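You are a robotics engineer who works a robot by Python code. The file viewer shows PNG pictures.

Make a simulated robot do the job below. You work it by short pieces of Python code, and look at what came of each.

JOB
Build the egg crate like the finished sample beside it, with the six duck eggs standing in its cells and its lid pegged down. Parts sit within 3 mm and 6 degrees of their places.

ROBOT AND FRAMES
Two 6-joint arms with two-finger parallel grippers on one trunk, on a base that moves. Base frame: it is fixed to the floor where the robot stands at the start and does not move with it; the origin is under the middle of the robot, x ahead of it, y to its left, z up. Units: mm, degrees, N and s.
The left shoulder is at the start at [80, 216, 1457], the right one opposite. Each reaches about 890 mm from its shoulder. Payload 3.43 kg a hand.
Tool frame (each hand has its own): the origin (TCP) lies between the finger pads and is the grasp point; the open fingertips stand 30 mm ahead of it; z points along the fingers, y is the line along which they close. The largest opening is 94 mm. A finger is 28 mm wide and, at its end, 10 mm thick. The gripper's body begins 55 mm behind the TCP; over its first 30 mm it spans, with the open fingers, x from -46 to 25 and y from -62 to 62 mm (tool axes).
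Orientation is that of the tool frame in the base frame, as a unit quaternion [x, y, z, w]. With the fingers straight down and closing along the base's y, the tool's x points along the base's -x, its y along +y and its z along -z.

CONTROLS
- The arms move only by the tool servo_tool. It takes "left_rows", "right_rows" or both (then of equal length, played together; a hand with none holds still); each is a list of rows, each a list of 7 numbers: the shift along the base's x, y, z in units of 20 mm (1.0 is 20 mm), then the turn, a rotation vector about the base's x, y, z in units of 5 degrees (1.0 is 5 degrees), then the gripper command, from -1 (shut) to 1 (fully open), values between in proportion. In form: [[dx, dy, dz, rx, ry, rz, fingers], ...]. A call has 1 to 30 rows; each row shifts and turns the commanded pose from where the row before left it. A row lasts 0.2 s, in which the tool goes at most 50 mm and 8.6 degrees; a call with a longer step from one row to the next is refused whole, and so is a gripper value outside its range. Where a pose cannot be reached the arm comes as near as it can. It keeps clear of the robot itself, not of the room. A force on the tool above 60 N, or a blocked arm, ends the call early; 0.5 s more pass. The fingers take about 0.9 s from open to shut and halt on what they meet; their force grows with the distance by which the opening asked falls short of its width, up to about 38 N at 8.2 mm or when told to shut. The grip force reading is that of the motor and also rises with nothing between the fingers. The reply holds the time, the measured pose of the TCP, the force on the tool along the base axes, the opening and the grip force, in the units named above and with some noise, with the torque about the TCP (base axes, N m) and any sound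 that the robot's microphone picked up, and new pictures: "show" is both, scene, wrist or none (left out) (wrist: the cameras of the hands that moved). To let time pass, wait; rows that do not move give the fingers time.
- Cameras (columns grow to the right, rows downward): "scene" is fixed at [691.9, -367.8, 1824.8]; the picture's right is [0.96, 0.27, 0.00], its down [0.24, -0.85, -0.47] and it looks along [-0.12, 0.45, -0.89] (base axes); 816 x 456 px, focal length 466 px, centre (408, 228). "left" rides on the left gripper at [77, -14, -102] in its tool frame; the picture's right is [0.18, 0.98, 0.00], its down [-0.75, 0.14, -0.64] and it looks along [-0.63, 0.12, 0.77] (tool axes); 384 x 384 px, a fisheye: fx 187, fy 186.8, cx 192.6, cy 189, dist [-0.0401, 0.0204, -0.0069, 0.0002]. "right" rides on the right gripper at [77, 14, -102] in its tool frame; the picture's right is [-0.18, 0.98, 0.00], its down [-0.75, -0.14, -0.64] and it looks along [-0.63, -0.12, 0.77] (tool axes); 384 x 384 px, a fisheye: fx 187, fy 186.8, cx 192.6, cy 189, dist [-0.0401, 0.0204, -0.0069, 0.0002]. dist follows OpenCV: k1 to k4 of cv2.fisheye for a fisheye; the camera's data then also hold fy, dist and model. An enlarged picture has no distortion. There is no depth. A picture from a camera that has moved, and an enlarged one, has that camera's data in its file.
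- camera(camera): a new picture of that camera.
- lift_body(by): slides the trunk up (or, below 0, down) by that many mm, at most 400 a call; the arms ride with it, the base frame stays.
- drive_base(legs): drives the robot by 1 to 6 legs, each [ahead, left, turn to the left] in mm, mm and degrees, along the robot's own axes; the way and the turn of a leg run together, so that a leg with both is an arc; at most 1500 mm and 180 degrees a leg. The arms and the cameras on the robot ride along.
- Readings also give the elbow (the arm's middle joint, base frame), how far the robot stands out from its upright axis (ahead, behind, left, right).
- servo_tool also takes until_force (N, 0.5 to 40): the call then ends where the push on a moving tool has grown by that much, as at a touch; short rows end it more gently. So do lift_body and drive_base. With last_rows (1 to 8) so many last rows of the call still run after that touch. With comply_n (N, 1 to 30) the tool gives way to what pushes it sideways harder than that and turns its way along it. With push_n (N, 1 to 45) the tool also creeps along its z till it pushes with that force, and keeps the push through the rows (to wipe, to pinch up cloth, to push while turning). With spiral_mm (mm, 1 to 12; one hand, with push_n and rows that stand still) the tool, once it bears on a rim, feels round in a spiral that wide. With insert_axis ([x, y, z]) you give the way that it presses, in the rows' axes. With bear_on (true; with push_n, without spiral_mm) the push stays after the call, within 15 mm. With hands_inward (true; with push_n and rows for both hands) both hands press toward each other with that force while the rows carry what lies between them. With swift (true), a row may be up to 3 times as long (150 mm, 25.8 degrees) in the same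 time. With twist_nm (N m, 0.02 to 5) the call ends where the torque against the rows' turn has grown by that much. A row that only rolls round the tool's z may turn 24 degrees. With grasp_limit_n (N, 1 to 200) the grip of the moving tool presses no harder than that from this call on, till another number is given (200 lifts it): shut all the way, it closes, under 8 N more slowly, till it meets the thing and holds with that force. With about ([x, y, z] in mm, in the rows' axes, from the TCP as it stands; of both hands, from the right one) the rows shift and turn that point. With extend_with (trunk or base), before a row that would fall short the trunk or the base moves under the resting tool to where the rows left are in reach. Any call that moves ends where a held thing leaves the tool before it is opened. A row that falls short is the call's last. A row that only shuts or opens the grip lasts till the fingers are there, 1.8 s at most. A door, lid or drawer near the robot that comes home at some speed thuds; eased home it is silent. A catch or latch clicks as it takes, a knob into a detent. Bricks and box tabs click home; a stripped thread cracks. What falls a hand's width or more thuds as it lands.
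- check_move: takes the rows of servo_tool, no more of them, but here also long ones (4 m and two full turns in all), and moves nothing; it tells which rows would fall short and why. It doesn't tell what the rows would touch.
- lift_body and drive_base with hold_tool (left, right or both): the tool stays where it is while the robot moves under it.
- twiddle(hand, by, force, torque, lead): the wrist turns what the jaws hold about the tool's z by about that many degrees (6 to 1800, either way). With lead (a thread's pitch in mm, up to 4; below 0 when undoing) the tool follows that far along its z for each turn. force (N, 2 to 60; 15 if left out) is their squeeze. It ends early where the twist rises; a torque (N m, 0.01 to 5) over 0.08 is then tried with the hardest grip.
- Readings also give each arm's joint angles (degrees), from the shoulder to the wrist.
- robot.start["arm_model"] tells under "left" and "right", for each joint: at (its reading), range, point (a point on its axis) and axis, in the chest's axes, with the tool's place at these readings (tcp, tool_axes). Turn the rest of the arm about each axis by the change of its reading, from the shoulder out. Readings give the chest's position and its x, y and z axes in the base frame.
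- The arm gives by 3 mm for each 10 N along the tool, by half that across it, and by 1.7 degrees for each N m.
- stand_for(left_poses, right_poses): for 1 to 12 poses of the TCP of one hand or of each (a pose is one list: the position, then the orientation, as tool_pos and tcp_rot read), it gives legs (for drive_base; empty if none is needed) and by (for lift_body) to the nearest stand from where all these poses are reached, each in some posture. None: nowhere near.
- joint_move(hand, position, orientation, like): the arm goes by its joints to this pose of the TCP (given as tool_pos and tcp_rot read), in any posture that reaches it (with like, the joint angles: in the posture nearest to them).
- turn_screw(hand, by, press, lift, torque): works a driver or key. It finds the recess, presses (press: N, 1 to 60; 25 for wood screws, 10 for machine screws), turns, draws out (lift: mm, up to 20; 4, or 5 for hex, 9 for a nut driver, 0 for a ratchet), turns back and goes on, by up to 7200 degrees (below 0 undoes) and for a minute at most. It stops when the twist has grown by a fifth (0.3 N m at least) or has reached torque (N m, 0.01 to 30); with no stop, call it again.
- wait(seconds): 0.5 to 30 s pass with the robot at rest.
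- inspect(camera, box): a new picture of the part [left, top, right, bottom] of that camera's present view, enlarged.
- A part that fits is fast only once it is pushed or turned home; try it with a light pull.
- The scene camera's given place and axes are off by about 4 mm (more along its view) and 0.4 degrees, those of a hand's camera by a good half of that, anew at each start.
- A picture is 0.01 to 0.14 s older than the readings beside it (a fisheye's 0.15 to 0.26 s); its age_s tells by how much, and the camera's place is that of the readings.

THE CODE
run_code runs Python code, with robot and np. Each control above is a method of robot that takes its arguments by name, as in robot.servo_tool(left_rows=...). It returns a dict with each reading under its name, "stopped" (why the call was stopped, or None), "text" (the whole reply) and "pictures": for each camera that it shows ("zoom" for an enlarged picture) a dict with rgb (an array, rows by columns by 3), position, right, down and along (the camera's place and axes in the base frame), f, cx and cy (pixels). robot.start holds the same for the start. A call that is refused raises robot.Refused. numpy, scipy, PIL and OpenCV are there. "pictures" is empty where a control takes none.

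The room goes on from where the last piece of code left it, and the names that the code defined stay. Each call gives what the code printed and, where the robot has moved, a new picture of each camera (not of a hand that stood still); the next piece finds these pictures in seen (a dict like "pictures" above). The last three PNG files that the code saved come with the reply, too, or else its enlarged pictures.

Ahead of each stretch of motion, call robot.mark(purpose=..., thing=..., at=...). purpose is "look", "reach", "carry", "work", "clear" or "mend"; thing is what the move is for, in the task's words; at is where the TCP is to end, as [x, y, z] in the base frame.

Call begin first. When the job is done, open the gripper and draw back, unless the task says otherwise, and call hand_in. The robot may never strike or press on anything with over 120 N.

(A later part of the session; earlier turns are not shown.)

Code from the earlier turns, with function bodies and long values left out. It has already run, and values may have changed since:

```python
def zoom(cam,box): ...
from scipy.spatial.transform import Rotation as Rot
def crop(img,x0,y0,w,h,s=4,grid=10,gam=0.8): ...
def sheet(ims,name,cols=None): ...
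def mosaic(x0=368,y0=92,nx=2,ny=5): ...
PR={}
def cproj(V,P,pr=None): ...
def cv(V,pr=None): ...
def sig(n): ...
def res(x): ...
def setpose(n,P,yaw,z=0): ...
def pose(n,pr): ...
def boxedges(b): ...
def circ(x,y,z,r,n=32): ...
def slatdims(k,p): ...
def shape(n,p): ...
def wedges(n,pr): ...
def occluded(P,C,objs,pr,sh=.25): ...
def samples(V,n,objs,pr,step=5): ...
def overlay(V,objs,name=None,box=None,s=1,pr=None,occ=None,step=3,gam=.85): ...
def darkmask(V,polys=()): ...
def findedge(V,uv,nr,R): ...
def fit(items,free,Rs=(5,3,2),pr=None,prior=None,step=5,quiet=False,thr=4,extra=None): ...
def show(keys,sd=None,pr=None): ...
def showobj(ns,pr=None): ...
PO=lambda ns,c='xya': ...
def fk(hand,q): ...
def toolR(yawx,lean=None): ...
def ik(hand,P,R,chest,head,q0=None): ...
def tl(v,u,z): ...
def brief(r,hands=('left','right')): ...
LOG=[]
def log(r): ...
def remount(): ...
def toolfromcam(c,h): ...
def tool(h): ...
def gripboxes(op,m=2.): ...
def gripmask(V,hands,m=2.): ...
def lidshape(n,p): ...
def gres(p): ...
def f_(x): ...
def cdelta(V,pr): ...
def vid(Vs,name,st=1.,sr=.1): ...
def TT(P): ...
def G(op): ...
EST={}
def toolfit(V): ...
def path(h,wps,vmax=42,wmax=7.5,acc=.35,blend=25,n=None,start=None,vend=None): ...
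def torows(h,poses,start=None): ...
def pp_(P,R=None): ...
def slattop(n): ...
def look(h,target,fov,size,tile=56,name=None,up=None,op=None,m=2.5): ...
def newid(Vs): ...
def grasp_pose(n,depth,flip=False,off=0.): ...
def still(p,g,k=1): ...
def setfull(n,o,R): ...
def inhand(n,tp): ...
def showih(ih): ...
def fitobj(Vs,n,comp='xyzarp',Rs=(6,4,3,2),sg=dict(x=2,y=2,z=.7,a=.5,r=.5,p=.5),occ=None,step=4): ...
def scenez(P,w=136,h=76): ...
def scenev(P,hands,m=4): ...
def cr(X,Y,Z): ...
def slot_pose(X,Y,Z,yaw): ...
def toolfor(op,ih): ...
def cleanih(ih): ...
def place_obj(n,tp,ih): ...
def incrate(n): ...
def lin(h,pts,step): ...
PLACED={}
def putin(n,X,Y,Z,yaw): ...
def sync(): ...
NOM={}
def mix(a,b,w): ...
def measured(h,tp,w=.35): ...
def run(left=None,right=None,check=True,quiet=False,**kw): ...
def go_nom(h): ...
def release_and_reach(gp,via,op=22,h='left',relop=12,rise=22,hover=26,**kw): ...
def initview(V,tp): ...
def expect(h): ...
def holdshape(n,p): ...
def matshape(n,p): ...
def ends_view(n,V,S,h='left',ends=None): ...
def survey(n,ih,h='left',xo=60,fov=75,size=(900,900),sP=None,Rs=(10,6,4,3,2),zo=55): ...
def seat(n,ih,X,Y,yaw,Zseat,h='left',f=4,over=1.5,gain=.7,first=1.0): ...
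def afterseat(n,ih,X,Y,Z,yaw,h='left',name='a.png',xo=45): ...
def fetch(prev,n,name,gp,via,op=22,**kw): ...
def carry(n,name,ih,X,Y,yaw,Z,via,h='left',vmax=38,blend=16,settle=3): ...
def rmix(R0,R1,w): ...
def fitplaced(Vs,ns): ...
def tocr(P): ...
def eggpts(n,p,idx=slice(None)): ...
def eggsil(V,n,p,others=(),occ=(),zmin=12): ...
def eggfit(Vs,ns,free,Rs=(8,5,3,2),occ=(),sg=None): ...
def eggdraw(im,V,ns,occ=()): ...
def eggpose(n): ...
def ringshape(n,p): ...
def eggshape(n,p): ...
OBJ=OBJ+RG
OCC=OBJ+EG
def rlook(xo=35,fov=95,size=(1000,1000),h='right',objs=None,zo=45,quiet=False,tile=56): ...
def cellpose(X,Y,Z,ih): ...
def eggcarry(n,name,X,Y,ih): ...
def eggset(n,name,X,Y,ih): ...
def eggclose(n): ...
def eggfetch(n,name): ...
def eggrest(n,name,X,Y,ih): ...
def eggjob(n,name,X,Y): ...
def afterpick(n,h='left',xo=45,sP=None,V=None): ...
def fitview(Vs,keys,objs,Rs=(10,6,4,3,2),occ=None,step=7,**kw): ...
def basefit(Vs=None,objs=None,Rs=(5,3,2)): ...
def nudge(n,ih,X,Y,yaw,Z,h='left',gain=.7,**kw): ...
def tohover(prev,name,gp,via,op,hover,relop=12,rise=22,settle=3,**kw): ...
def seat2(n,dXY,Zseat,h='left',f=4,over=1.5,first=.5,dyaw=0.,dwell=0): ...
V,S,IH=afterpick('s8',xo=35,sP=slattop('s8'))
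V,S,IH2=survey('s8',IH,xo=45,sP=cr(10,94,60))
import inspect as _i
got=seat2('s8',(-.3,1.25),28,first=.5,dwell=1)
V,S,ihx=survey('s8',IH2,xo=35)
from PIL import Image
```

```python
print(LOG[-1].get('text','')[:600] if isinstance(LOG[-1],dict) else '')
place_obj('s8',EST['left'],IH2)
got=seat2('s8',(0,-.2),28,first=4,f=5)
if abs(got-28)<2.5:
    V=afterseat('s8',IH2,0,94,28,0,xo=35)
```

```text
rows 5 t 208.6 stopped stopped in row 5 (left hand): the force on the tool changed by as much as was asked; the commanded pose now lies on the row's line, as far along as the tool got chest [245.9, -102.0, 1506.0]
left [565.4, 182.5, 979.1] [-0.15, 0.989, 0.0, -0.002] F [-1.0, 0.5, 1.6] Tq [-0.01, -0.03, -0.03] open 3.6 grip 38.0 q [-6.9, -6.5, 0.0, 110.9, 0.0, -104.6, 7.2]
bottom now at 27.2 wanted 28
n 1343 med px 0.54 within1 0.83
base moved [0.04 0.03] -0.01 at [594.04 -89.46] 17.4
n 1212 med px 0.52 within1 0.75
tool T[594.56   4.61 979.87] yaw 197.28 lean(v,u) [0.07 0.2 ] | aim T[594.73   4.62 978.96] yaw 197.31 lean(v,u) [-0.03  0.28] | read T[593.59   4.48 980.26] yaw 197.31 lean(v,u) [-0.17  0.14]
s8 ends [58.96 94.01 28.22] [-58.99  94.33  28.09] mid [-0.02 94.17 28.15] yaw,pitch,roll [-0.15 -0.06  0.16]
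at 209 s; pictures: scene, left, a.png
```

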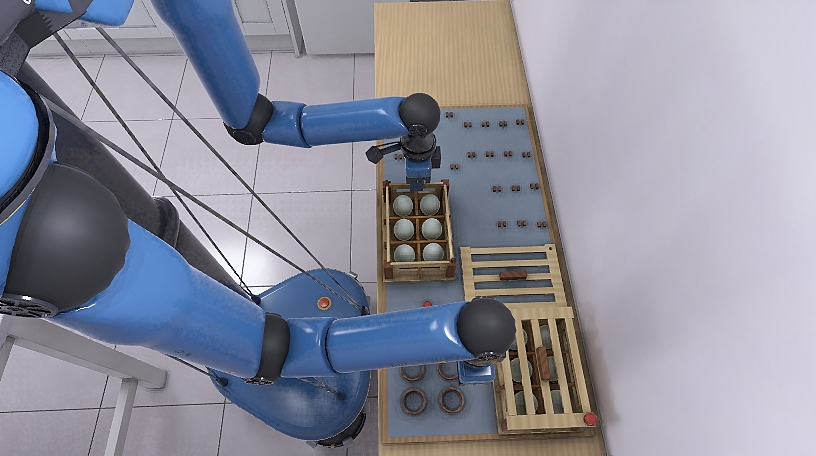

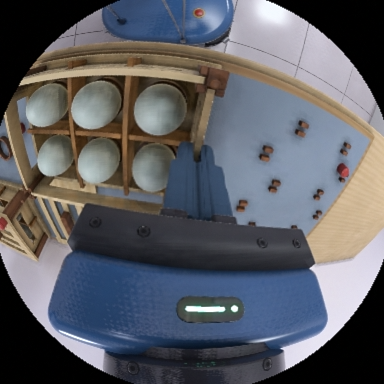

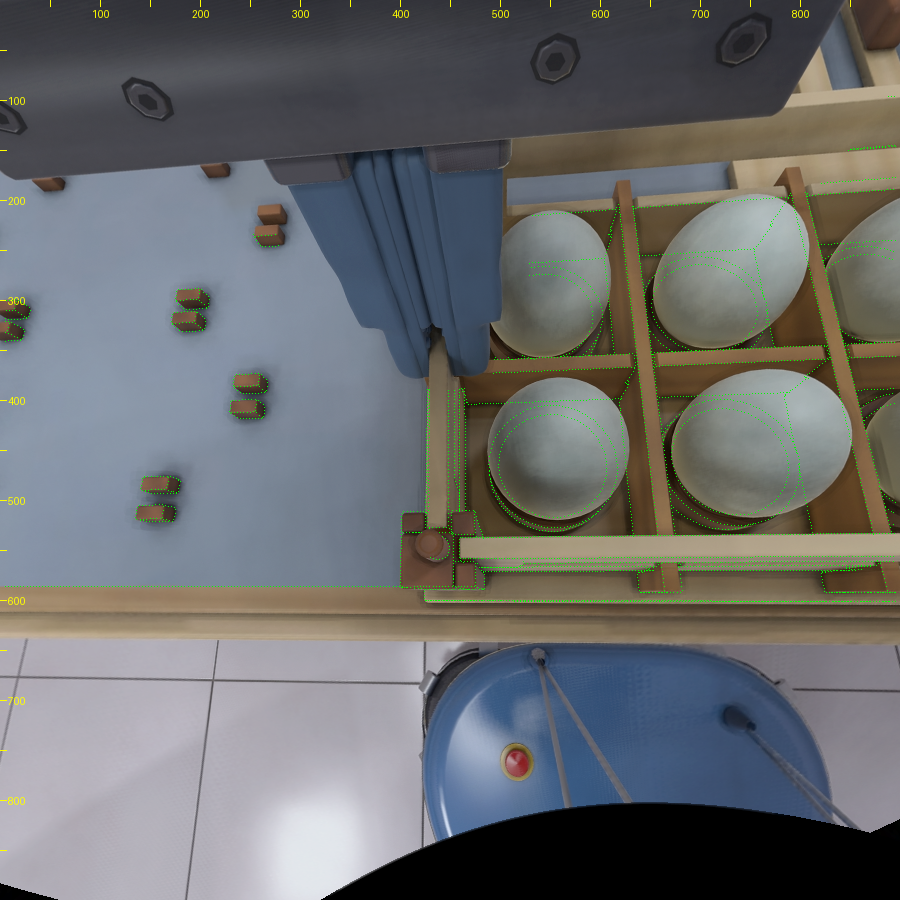

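```python
print(OBJ);print(OCC)
fs=[k for k,v in globals().items() if _i.isfunction(v)];print(fs)
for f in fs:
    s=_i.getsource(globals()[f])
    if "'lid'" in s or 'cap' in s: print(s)
tpR=EST['right'];tpL=EST['left']
S1=scenez(pose('lid',PR)[0]);overlay(S1,OBJ,'a.png',occ=OCC)
Image.fromarray(S1['rgb']).save('b.png')
z=zoom('scene',[480,290,620,440]);Image.fromarray(z['rgb']).save('c.png')
```

```text
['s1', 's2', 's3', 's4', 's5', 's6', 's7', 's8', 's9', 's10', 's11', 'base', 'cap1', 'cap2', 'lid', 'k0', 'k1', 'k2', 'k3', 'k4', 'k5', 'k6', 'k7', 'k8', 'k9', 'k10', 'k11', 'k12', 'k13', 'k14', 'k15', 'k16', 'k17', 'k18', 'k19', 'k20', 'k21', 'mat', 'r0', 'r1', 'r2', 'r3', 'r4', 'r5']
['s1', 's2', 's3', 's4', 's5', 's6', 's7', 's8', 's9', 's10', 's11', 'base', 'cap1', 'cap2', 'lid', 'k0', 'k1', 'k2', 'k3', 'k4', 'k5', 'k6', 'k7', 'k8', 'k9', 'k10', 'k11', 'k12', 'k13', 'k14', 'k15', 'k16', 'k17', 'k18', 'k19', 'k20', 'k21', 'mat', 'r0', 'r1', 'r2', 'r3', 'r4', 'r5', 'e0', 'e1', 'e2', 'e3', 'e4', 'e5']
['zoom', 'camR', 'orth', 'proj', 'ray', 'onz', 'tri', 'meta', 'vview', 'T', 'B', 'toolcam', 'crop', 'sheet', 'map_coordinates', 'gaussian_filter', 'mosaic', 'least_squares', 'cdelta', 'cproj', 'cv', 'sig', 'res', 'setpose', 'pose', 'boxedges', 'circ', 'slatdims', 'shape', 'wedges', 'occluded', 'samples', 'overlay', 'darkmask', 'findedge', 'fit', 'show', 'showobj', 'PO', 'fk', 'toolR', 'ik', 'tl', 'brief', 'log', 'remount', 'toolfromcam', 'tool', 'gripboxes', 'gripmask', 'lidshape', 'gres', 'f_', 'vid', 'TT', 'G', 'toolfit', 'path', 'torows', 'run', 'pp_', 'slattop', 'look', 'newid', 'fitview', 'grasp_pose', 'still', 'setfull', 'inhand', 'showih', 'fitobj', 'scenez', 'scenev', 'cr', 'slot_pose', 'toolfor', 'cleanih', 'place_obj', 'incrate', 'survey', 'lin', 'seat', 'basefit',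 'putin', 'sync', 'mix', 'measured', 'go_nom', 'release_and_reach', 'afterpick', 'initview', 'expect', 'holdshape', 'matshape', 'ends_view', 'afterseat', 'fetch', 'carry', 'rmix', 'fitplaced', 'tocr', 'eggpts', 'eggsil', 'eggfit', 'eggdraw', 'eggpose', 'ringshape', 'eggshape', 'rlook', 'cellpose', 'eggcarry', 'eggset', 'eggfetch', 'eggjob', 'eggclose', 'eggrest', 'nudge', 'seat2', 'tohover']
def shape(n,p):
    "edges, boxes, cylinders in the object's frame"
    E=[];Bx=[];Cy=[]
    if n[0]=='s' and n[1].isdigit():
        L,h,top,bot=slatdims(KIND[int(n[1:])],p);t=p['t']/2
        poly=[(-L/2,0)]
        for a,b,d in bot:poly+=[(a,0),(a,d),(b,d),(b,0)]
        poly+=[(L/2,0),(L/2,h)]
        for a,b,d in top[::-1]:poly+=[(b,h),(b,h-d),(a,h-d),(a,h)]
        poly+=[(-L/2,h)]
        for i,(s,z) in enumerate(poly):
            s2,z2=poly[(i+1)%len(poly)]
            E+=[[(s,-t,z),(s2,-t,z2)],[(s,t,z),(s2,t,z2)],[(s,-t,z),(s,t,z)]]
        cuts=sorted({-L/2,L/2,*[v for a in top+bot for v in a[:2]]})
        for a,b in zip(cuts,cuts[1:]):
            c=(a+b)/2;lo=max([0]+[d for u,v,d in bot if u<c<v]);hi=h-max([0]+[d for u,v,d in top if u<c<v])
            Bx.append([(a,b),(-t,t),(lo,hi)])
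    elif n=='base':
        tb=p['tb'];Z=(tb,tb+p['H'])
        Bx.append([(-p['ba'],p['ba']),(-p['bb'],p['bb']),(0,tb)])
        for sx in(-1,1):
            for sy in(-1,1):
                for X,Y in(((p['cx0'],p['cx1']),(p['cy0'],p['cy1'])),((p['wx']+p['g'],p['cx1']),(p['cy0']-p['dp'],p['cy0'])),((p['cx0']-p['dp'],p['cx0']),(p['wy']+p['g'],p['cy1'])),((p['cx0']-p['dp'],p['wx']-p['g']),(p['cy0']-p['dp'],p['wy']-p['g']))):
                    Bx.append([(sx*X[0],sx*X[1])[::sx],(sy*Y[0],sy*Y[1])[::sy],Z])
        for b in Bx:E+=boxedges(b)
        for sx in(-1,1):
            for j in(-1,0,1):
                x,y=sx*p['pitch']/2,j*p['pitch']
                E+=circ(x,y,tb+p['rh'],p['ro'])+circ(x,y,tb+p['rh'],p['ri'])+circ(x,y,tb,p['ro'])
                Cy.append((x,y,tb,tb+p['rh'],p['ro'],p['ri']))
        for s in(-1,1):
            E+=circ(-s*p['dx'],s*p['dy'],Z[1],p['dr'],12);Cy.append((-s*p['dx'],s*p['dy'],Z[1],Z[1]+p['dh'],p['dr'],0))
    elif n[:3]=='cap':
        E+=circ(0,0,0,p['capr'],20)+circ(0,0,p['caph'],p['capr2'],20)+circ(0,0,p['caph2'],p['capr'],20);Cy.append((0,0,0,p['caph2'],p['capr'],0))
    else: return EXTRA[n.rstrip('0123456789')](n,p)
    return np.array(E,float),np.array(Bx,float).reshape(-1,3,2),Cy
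at 209 s; pictures: a.png, b.png, c.png
```

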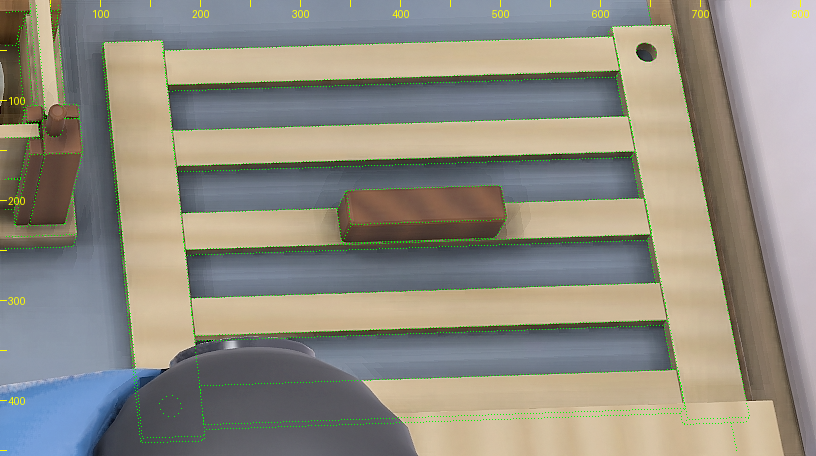

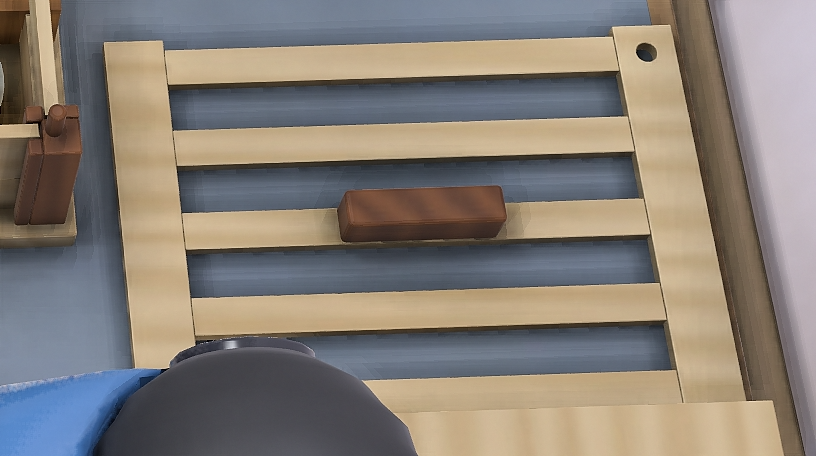

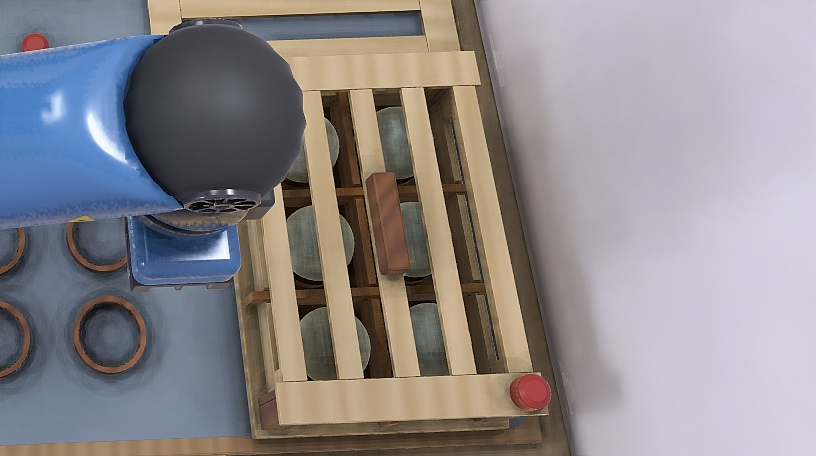

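```python
c1=pose('cap1',PR)[0]
Z=look('left',c1+[0,0,8],16,(700,700),tile=56,up=np.array([0,0,1.]));Z['id']=V['id'];overlay(Z,OBJ,'a.png',occ=OCC)
for k in OBJ:
    if k[0]=='k':
        p=TT(pose(k,PR)[0])
        if np.hypot(*(p[:2]-TT(c1)[:2]))<70: print(k,p.round(1),PR[k+'.a'])
        if np.hypot(*(p[:2]-TT(pose('cap2',PR)[0])[:2]))<70: print('near cap2',k,p.round(1),PR[k+'.a'])
print([ (k,TT(pose(k,PR)[0]).round(1)) for k in OBJ if k[0] in 'rc'])
```

```text
k0 [557.6 225.1 887.6] 107.41
k2 [602.6 259.3 887.6] 107.41
k4 [647.6 225.  887.6] 107.41
[('cap1', array([590.5, 242.1, 887.6])), ('cap2', array([ 607.5, -251.8,  887.6])), ('r0', array([ 571.7, -316.4,  887.6])), ('r1', array([ 643.5, -316.4,  887.6])), ('r2', array([ 571.7, -376.4,  887.6])), ('r3', array([ 643.5, -376.2,  887.6])), ('r4', array([ 571.7, -436.4,  887.6])), ('r5', array([ 643.5, -436.2,  887.6]))]
at 209 s; pictures: a.png
```

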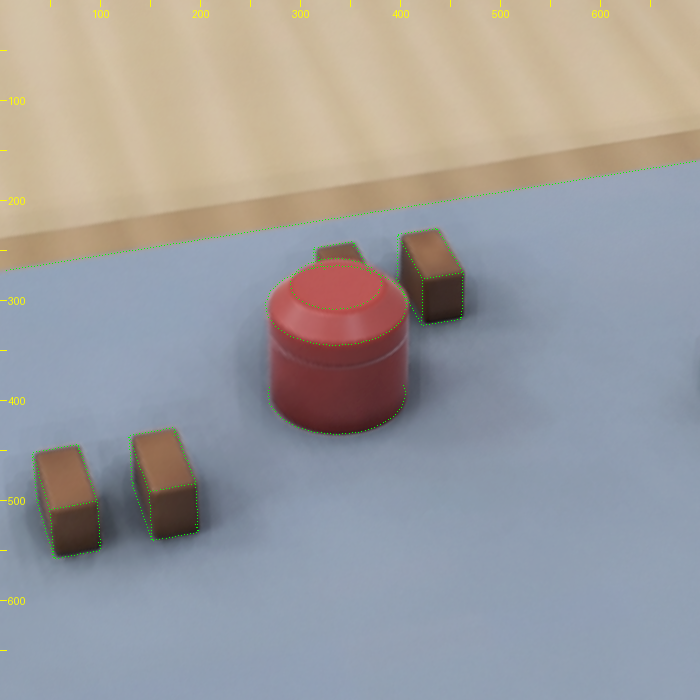

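```python
def blockpts(names):
    out=[]
    for k in names:
        E=wedges(k,PR);t=np.linspace(0,1,15)[:,None,None];out.append((E[:,0]*(1-t)+E[:,1]*t).reshape(-1,3))
    return np.vstack(out)
Q=blockpts(['k0','k2','k4'])-c1
for op in(30,36):
  o=[]
  for yaw in range(180,300,6):
    R=toolR(yaw);q=Q@R;dx=np.maximum(np.abs(q[:,0])-14,0);dy=np.maximum(np.maximum(8-np.abs(q[:,1]),np.abs(q[:,1])-(op/2+10)),0)
    o.append((yaw,round(float(np.hypot(dx,dy).min()),1)))
  print(op,o)
lo,lR=pose('lid',PR)
for ysg in(90,-90):
    g=(lo+[0,0,38],toolR(197.46));top=1036
    Rt=toolR(197.46+ysg)
    wp=[(tl(740,-260,1035),g[1],G(34)),(g[0]+[0,0,50],g[1],G(34)),(g[0],g[1],G(34)),(np.r_[g[0][:2],top],g[1],-1),(np.r_[cr(0,0,0)[:2],top],Rt,-1),(cr(0,0,64+38),Rt,-1)]
    print(ysg,robot.check_move(right_rows=torows('right',wp))['text'][:700])
print(LOG[-1].keys())
```

```text
30 [(180, 0.0), (186, 0.0), (192, 0.0), (198, 0.0), (204, 0.0), (210, 0.0), (216, 0.0), (222, 0.0), (228, 0.0), (234, 0.0), (240, 0.0), (246, 0.2), (252, 1.8), (258, 3.4), (264, 2.6), (270, 1.5), (276, 0.3), (282, 0.0), (288, 0.0), (294, 0.0)]
36 [(180, 0.0), (186, 0.0), (192, 0.0), (198, 0.0), (204, 0.0), (210, 0.0), (216, 0.0), (222, 0.0), (228, 0.0), (234, 0.0), (240, 0.0), (246, 0.2), (252, 1.8), (258, 3.4), (264, 2.6), (270, 1.5), (276, 0.3), (282, 0.0), (288, 0.0), (294, 0.0)]
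90 every row is in reach
-90 right hand would fall short: row 5, 6 (row 5: the arm would meet the other arm; short by 79.0 mm and 32.0 degrees; no clear posture reaches the last pose from here; it does with the base 71.0 mm ahead and 71.0 to the left; it does with the tool turned by [14.0, 27.0, 0.0] degrees about the base axes; with extend_with the robot looks for a place from which the rows are in reach)
dict_keys(['stopped', 't', 'left_tool_pos', 'left_tcp_rot', 'left_contact_force', 'left_ft_torque', 'left_opening', 'left_grip_force', 'left_joint angles', 'left_elbow', 'right_tool_pos', 'right_tcp_rot', 'right_contact_force', 'right_ft_torque', 'right_opening', 'right_grip_force', 'right_joint angles', 'right_elbow', "left joints allow a turn about the tool's z of", 'trunk travel left (down, up)', 'robot x, y, heading', 'stands out', 'chest position', 'chest axes', 'stopped in row 5 (left hand)', 'camleft', 'camright'])
at 209 s; pictures: scene
```

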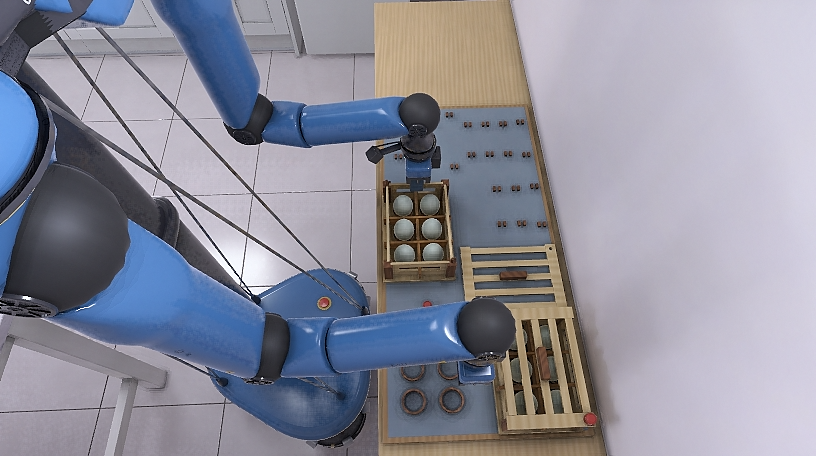

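```python
gpc1=(c1+[0,0,34],toolR(259))
R0=NOM['left'][1]
V=tohover('second short upper wall board','first peg cap',gpc1,lambda P,R:[(tl(594,70,1008),rmix(R,gpc1[1],.2),G(18)),(tl(591,215,975),rmix(R,gpc1[1],.9),G(32))],op=34,hover=24,relop=12,rise=24)
```

```text
[[595, 5, 991], [594, 16, 1005], [594, 53, 1007], [594, 83, 1005], [593, 107, 999], [593, 132, 994], [592, 156, 989], [592, 180, 983], [591, 204, 978], [591, 223, 966], [591, 236, 952], [590, 242, 946]]
rows 15 t 212.6 stopped None chest [246.1, -101.8, 1506.1]
left [490.9, 409.6, 945.9] [-0.637, 0.771, -0.001, -0.001] F [-0.3, -0.4, 0.3] Tq [0.03, 0.01, 0.01] open 33.5 grip 0.1 q [33.5, 1.2, 0.0, 96.5, 0.0, -97.8, 28.6]
n 510 med px 0.3 within1 0.85
tool T[590.71 242.87 945.05] yaw 259.16 lean(v,u) [-0.05  0.05] | aim T[590.47 242.1  945.59] yaw 259.00 lean(v,u) [0. 0.] | read T[588.75 241.22 946.31] yaw 259.02 lean(v,u) [-0.13  0.03]
at 213 s; pictures: scene, left, a.png
```

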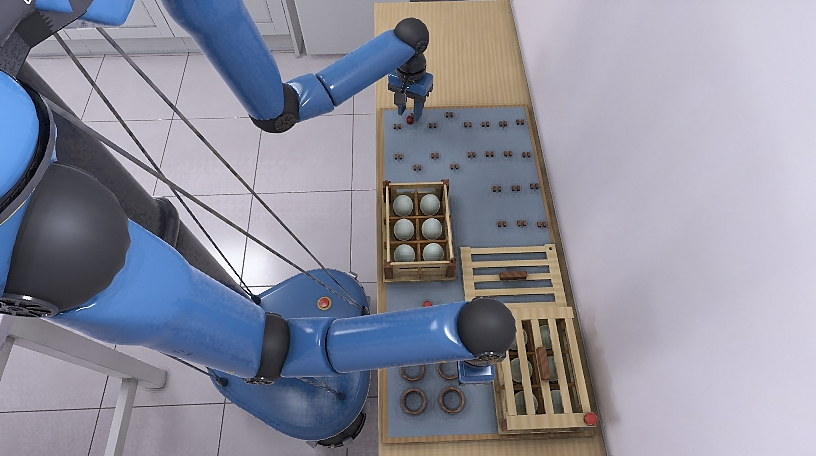

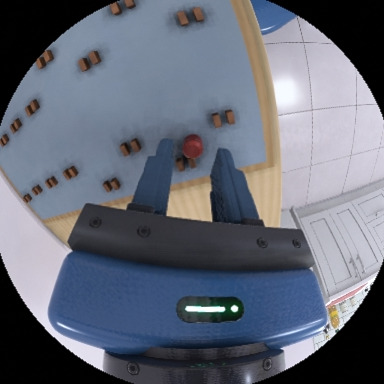

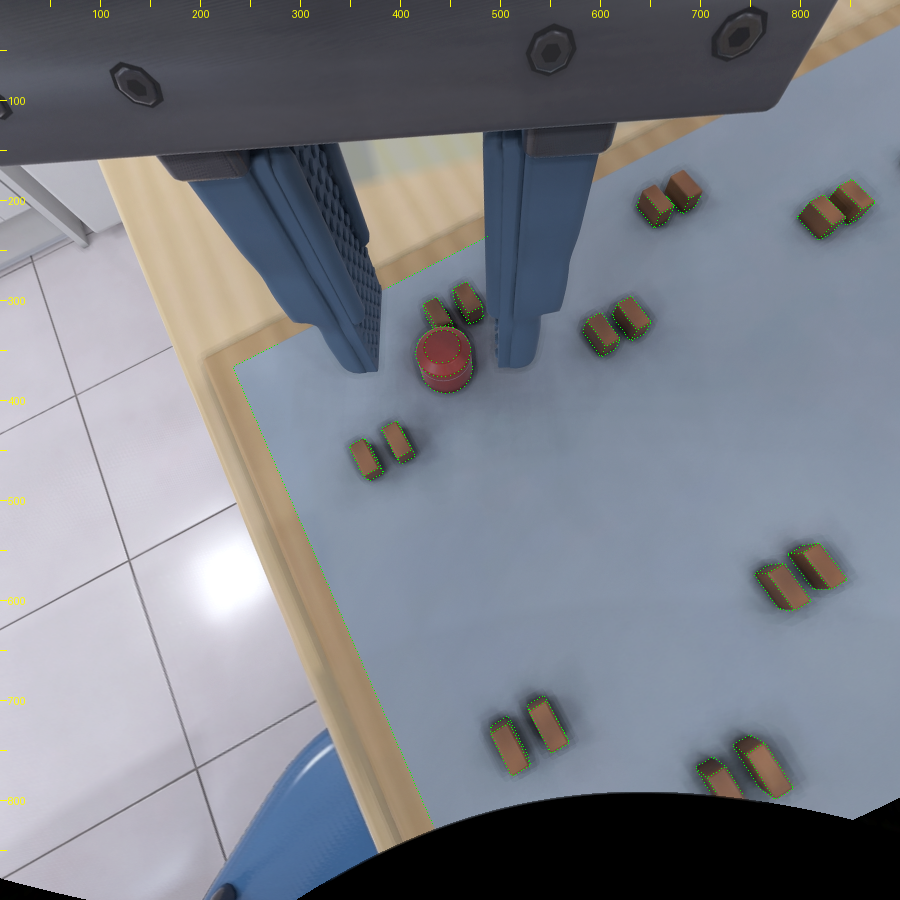

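```python
VL=V
S1=scenez(cr(0,0,30),w=204,h=114);overlay(S1,OBJ,'a.png',occ=OCC)
Image.fromarray(S1['rgb']).save('b.png')
for n in PLACED: incrate(n)
for i in range(6): print(i,tocr(pose(f'e{i}',PR)[0]).round(1),[round(PR[f'e{i}.{c}'],1) for c in 'rp'])
fitobj([VL],'cap1','xy');print(TT(pose('cap1',PR)[0]))
```

```text
s1 ends [-64.    88.92  -0.  ] [-64.   -88.92  -0.  ] mid [-64.  -0.  -0.] yaw,pitch,roll [90.  0.  0.]
s5 ends [64.   88.92 -0.  ] [ 64.   -88.92  -0.  ] mid [64.  0. -0.] yaw,pitch,roll [90.  0.  0.]
s6 ends [-58.98  94.    -0.  ] [58.98 94.   -0.  ] mid [ 0. 94. -0.] yaw,pitch,roll [180.   0.   0.]
s9 ends [-58.98 -94.    -0.  ] [ 58.98 -94.    -0.  ] mid [ -0. -94.  -0.] yaw,pitch,roll [180.   0.   0.]
s2 ends [  0.3  103.51  -0.  ] [   0.3  -103.91   -0.  ] mid [ 0.3 -0.2 -0. ] yaw,pitch,roll [90.  0.  0.]
s7 ends [ 73.7 -30.   -0. ] [-73.7 -30.   -0. ] mid [  0. -30.  -0.] yaw,pitch,roll [0. 0. 0.]
s3 ends [-73.7  29.7  -0. ] [73.7 29.7 -0. ] mid [ 0.  29.7 -0. ] yaw,pitch,roll [180.   0.   0.]
s4 ends [-64.    88.92  28.  ] [-64.   -88.92  28.  ] mid [-64.  -0.  28.] yaw,pitch,roll [90.  0.  0.]
s10 ends [64.   88.92 28.  ] [ 64.   -88.92  28.  ] mid [64.  0. 28.] yaw,pitch,roll [90.  0.  0.]
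s11 ends [-58.98 -94.    28.  ] [ 58.98 -94.    28.  ] mid [ -0. -94.  28.] yaw,pitch,roll [180.   0.   0.]
s8 ends [58.98 94.   28.  ] [-58.98  94.    28.  ] mid [ 0. 94. 28.] yaw,pitch,roll [0. 0. 0.]
0 [[-29.7  60.3   0. ]] [0.0, 0.0]
1 [[29.9 60.6  0. ]] [0.0, 0.0]
2 [[-30.    0.3   0. ]] [0.0, 0.0]
3 [[30.6 -0.1  0. ]] [0.0, 0.0]
4 [[-30.4 -60.6   0. ]] [0.0, 0.0]
5 [[ 30.3 -59.    0. ]] [0.0, 0.0]
n 66 med px 0.55 within1 0.76
[590.56 242.14 887.59]
at 213 s; pictures: a.png, b.png
```

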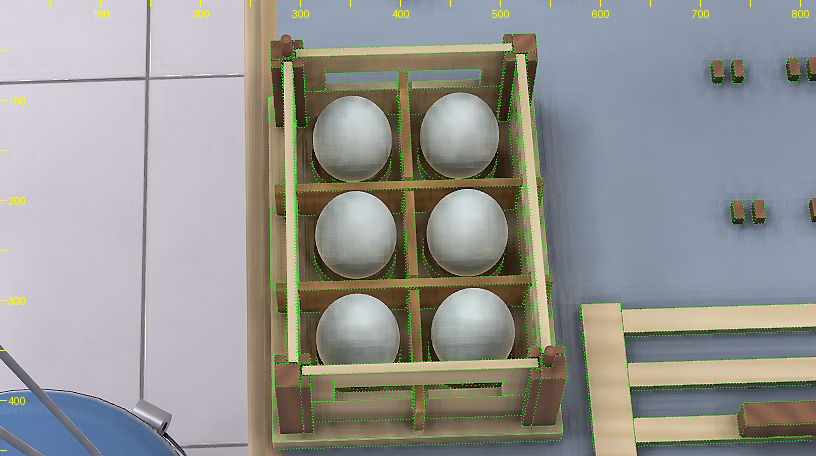

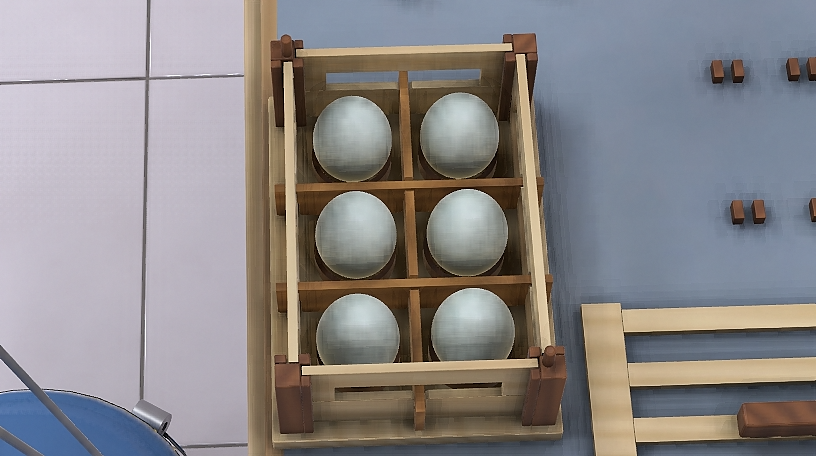

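```python
lo,lR=pose('lid',PR);gpl=(lo+[0,0,PR['lt']+30+1.8],toolR(PR['lid.a']+270))
go_nom('right');hv=(gpl[0]+[0,0,26],gpl[1])
pl=path('right',[(tl(775,-222,1026),gpl[1],G(32)),(gpl[0]+[0,0,60],gpl[1],G(30)),(hv[0],hv[1],G(30))],blend=16)
print([np.round(TT(p[0])).astype(int).tolist() for p in pl])
robot.mark(purpose='reach',thing='lid',at=gpl[0].round(1).tolist())
r=run(right=pl+still(hv,G(30),3),grasp_limit_n=200)
V,tp=rlook(h='right',fov=100,size=(1000,1000),xo=25,zo=55);measured('right',tp);overlay(V,OBJ,'a.png',occ=OCC)
fitobj([V],'lid','xya');print(TT(pose('lid',PR)[0]),PR['lid.a'])
```

```text
[[666, -386, 1035], [680, -365, 1033], [702, -332, 1032], [724, -299, 1030], [746, -265, 1028], [768, -232, 1027], [784, -207, 1004], [792, -194, 979], [792, -194, 959], [792, -194, 951]]
rows 13 t 215.3 stopped None chest [246.2, -101.7, 1506.1]
right [813.2, 51.6, 951.1] [-0.153, 0.988, 0.001, -0.001] F [0.4, -0.1, 0.0] Tq [-0.02, 0.0, 0.0] open 30.7 grip 0.1 q [-21.1, 33.8, 0.0, 50.4, 0.3, -84.2, 20.6]
n 1194 med px 0.31 within1 0.88
tool T[ 792.32 -192.9   951.43] yaw 197.57 lean(v,u) [0.2 0.1] | aim T[ 792.22 -193.71  950.95] yaw 197.46 lean(v,u) [0. 0.] | read T[ 792.94 -192.17  949.93] yaw 197.62 lean(v,u) [0.21 0.14]
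n 1473 med px 0.34 within1 0.86
[ 792.17 -193.68  887.59] -72.57108537750968
at 215 s; pictures: scene, right, a.png
```

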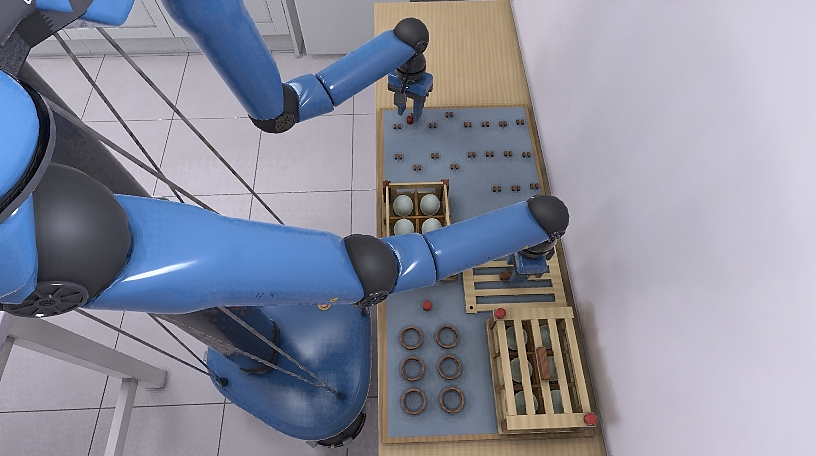

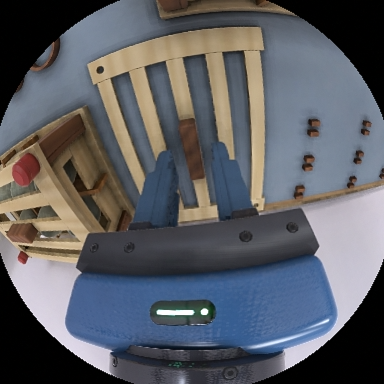

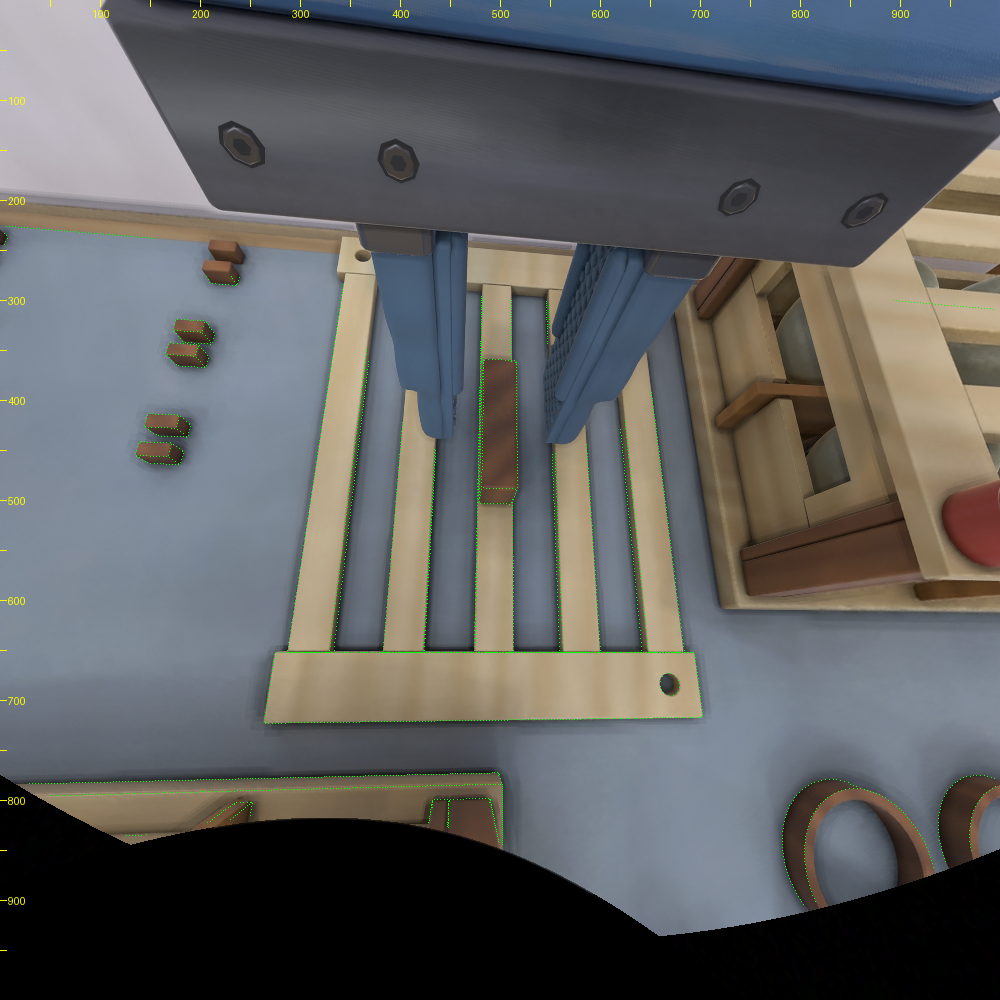

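```python
sc=tl(741,-293,978)
Z=look('right',sc,26,(800,800),tile=56,up=np.array([0,0,1.]));Image.fromarray(Z['rgb']).save('a.png')
z=zoom('scene',[480,298,530,330]);Image.fromarray(z['rgb']).save('b.png')
Z2=look('right',lo+lR@[64,-94,5],14,(600,600),tile=56);Z2['id']=V['id'];overlay(Z2,OBJ,'c.png',occ=OCC)
```

```text
at 215 s; pictures: a.png, b.png, c.png
```

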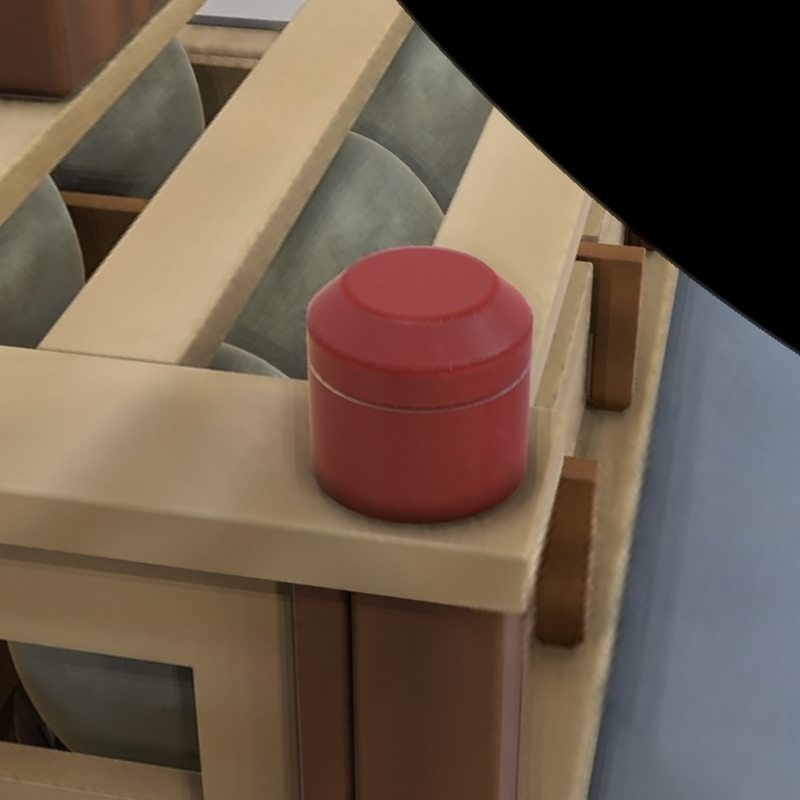

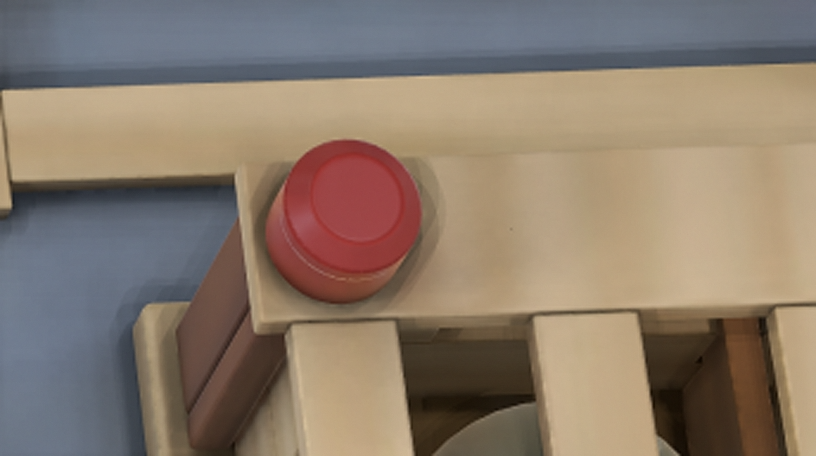

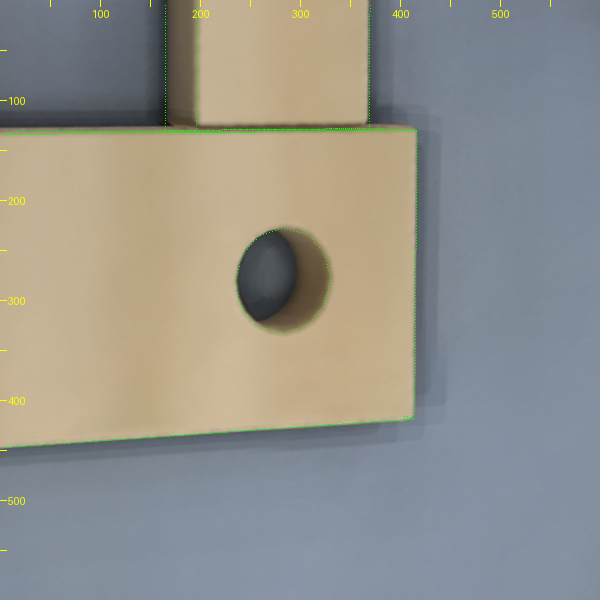

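```python
lo,lR=pose('lid',PR);g=(lo+[0,0,PR['lt']+30+1.8],EST['right'][1])
pl=path('right',[(g[0],g[1],G(24))],vmax=16,acc=.5)
robot.mark(purpose='reach',thing='lid',at=g[0].round(1).tolist())
r=run(right=pl+still(g,-1,2))
V,tp=rlook(h='right',fov=105,size=(1000,1000),xo=25,zo=45,objs=[o for o in OBJ if o!='lid']);measured('right',tp)
fitobj([V],'lid','xyzarp');print(TT(pose('lid',PR)[0]),[round(PR['lid.'+c],2) for c in 'arp'])
IHL=inhand('lid',tp);showih(IHL);overlay(V,OBJ,'a.png',occ=OCC)
```

```text
rows 6 t 217.3 stopped None chest [246.2, -101.8, 1506.1]
right [814.1, 51.5, 923.8] [-0.152, 0.988, 0.0, -0.001] F [0.5, -0.1, -0.3] Tq [0.01, 0.0, 0.0] open 13.1 grip 37.9 q [-21.1, 35.9, 0.0, 41.5, 0.2, -77.6, 20.5]
n 226 med px 0.17 within1 0.96
tool T[ 791.45 -193.3   923.74] yaw 197.56 lean(v,u) [0.12 0.26] | aim T[ 792.17 -193.68  924.95] yaw 197.57 lean(v,u) [0.2 0.1] | read T[ 792.39 -193.67  923.84] yaw 197.52 lean(v,u) [0.15 0.22]
n 1402 med px 0.31 within1 0.84
[ 792.11 -193.12  887.45] [-72.45, -0.06, 0.12]
in hand [-0.82  0.1  36.29] rot [  0.15  -0.16 -89.98]
at 217 s; pictures: scene, right, a.png
```

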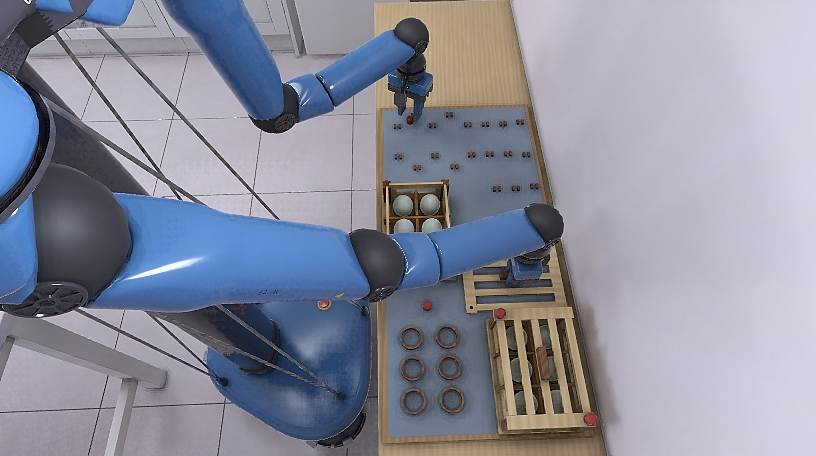

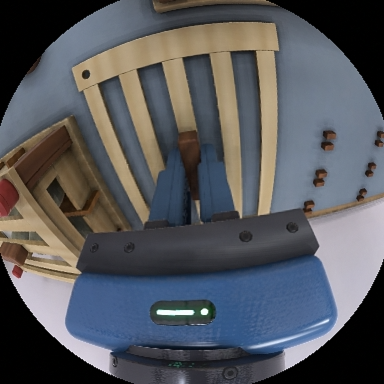

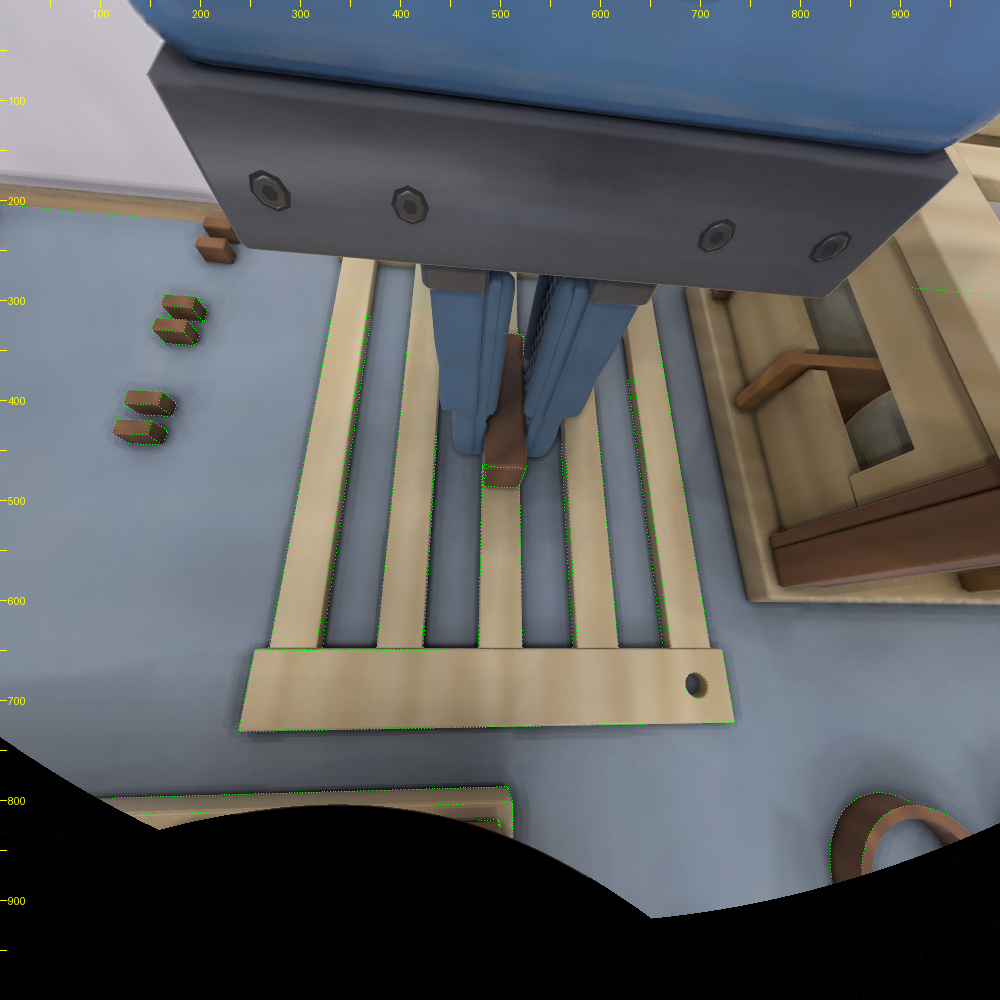

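```python
go_nom('right');P0,R0=EST['right']
hp=toolfor(slot_pose(0,0,86,0),IHL);print(pp_(hp))
t0=TT(P0);th=TT(hp[0])
wps=[(tl(t0[0],t0[1]+2,t0[2]+25),R0,-1),(tl(t0[0]-3,t0[1]+20,1036),R0,-1),(tl(th[0]+22,th[1]-9,1036),rmix(R0,hp[1],.93),-1),(hp[0]+[0,0,7],hp[1],-1),(hp[0],hp[1],-1)]
plid=path('right',wps,blend=14,vmax=36,wmax=7)
gx,gy=np.meshgrid(np.linspace(-75,75,31),np.linspace(-105,105,43));LP=np.c_[gx.ravel(),gy.ravel(),0*gx.ravel()]
def boxd(q,b): 
    d=np.maximum(np.maximum(b[:,0]-q,q-b[:,1]),0);return np.linalg.norm(d,axis=1).min()
BS=np.array([[726,900],[-495,-279],[880,988.]]);BC=np.array([[517,671],[-196,18],[880,964.]]);BD=np.array([[654,662],[-187,-179],[880,980.]])
prev=(P0,R0)
for p in plid:
    o=[]
    for s in(.5,1):
        m=mix(prev,p,s);q=np.array([TT(x) for x in (m[0]+m[1]@IHL[0]+LP@(m[1]@IHL[1]).T)]);o.append([boxd(q,BS),boxd(q,BC),boxd(q,BD),920-q[:,0].max()])
    prev=p;print(TT(p[0]).round(0),np.min(o,0).round(0))
print(robot.check_move(right_rows=torows('right',plid))['text'][:300])
```

```text
T[ 594.11  -90.18 1021.88] yaw 287.42 lean(v,u) [-0.2  -0.01]
[ 792. -193.  934.] [11. 17. 26. 22.]
[ 792. -190.  956.] [12. 16. 25. 22.]
[ 790. -183.  990.] [17. 15. 24. 23.]
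[ 789. -176. 1025.] [24. 16. 24. 24.]
[ 779. -170. 1036.] [29. 31. 23. 27.]
[ 765. -163. 1036.] [32. 36. 20. 33.]
[ 750. -157. 1036.] [33. 36. 20. 41.]
[ 736. -151. 1036.] [36. 36. 20. 51.]
[ 722. -145. 1036.] [40. 36. 20. 62.]
[ 707. -139. 1036.] [44. 36. 20. 76.]
[ 693. -132. 1036.] [49. 36. 20. 91.]
[ 679. -126. 1036.] [ 53.  36.  20. 109.]
[ 664. -120. 1036.] [ 57.  36.  20. 128.]
[ 650. -114. 1036.] [ 60.  36.  20. 149.]
[ 636. -108. 1036.] [ 66.  36.  20. 172.]
[ 621. -101. 1036.] [ 74.  36.  20. 196.]
[ 606.  -95. 1033.] [ 85.  33.  17. 220.]
[ 596.  -91. 1027.] [ 96.  27.  11. 240.]
[ 594.  -90. 1022.] [101.  22.   6. 250.]
every row is in reach
at 217 s; pictures: scene
```

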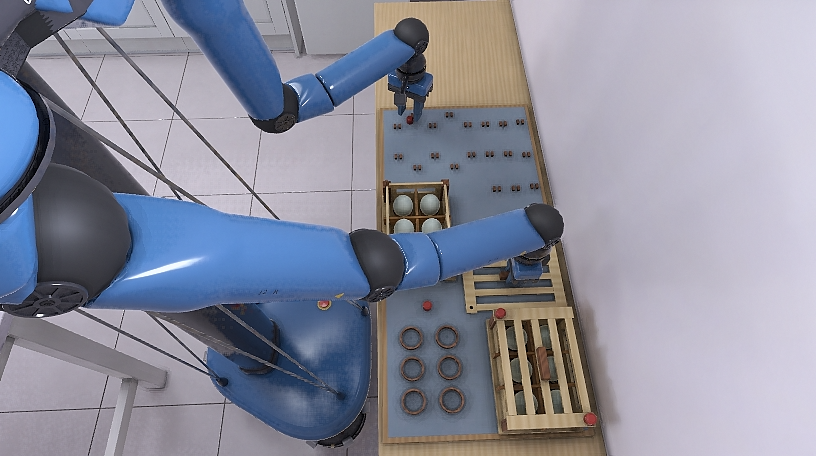

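```python
robot.mark(purpose='carry',thing='lid',at=toolfor(slot_pose(0,0,64,0),IHL)[0].round(1).tolist())
r=run(right=plid+still(hp,-1,4))
def lidincrate():
    o,R=pose('lid',PR);ob,Rb=pose('base',PR);f=lambda q:(Rb.T@(o+R@q-ob)-[0,0,12]).round(2)
    print('holes',f(np.array([64,-94,0.])),f(np.array([-64,94,0.])),'mid',f(np.zeros(3)),'ypr',Rot.from_matrix(Rb.T@R).as_euler('ZYX',degrees=True).round(2))
def lidsurvey(ih,name='a.png',comp='xyzarp'):
    place_obj('lid',EST['right'],ih);tp=EST['right']
    V=look('right',tp[0]+tp[1]@[30,0,45],105,(1100,1100),tile=56);k=newid([V]);initview(V,expect('right'));place_obj('lid',toolfit(V),ih)
    for Rs in((12,8,5),(4,3,2)):
        fitview([V],k,[o for o in OBJ if o!='lid'],Rs=Rs,occ=OCC,quiet=Rs[0]>5);tp=toolfit(V);place_obj('lid',tp,ih)
    print('tool',pp_(tp),'| aim',pp_(EST['right']),'| read',pp_(tool('right')));measured('right',tp)
    lidincrate();fitobj([V],'lid',comp,sg=dict(x=1,y=1,z=.4,a=.4,r=.4,p=.4));lidincrate();ih2=inhand('lid',tp);showih(ih2);overlay(V,OBJ,name,occ=OCC);return V,ih2
V,IHL2=lidsurvey(IHL)
```

```text
rows 23 t 222.0 stopped None chest [246.1, -101.8, 1506.1]
right [593.0, 91.6, 1022.3] [0.807, -0.59, 0.0, 0.003] F [-0.1, 0.2, 0.1] Tq [0.01, -0.01, 0.02] open 13.1 grip 38.3 q [-44.0, 13.0, 0.0, 95.5, 0.0, -108.9, -46.7]
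n 698 med px 0.42 within1 0.86
tool T[ 594.7   -91.04 1022.12] yaw 287.42 lean(v,u) [-0.2   0.29] | aim T[ 594.11  -90.18 1021.88] yaw 287.42 lean(v,u) [-0.2  -0.01] | read T[ 593.8  -89.1 1022.2] yaw 287.63 lean(v,u) [-0.15  0.3 ]
holes [ 64.39 -94.87  85.91] [-63.59  93.14  86.57] mid [ 0.4  -0.86 86.24] ypr [-0.01  0.3  -0.01]
n 1542 med px 0.36 within1 0.91
holes [ 64.43 -94.73  86.05] [-63.74  93.15  86.61] mid [ 0.34 -0.79 86.33] ypr [0.05 0.19 0.04]
in hand [-0.9   0.16 36.2 ] rot [-0.11 -0.28 89.96]
at 222 s; pictures: scene, right, a.png
```

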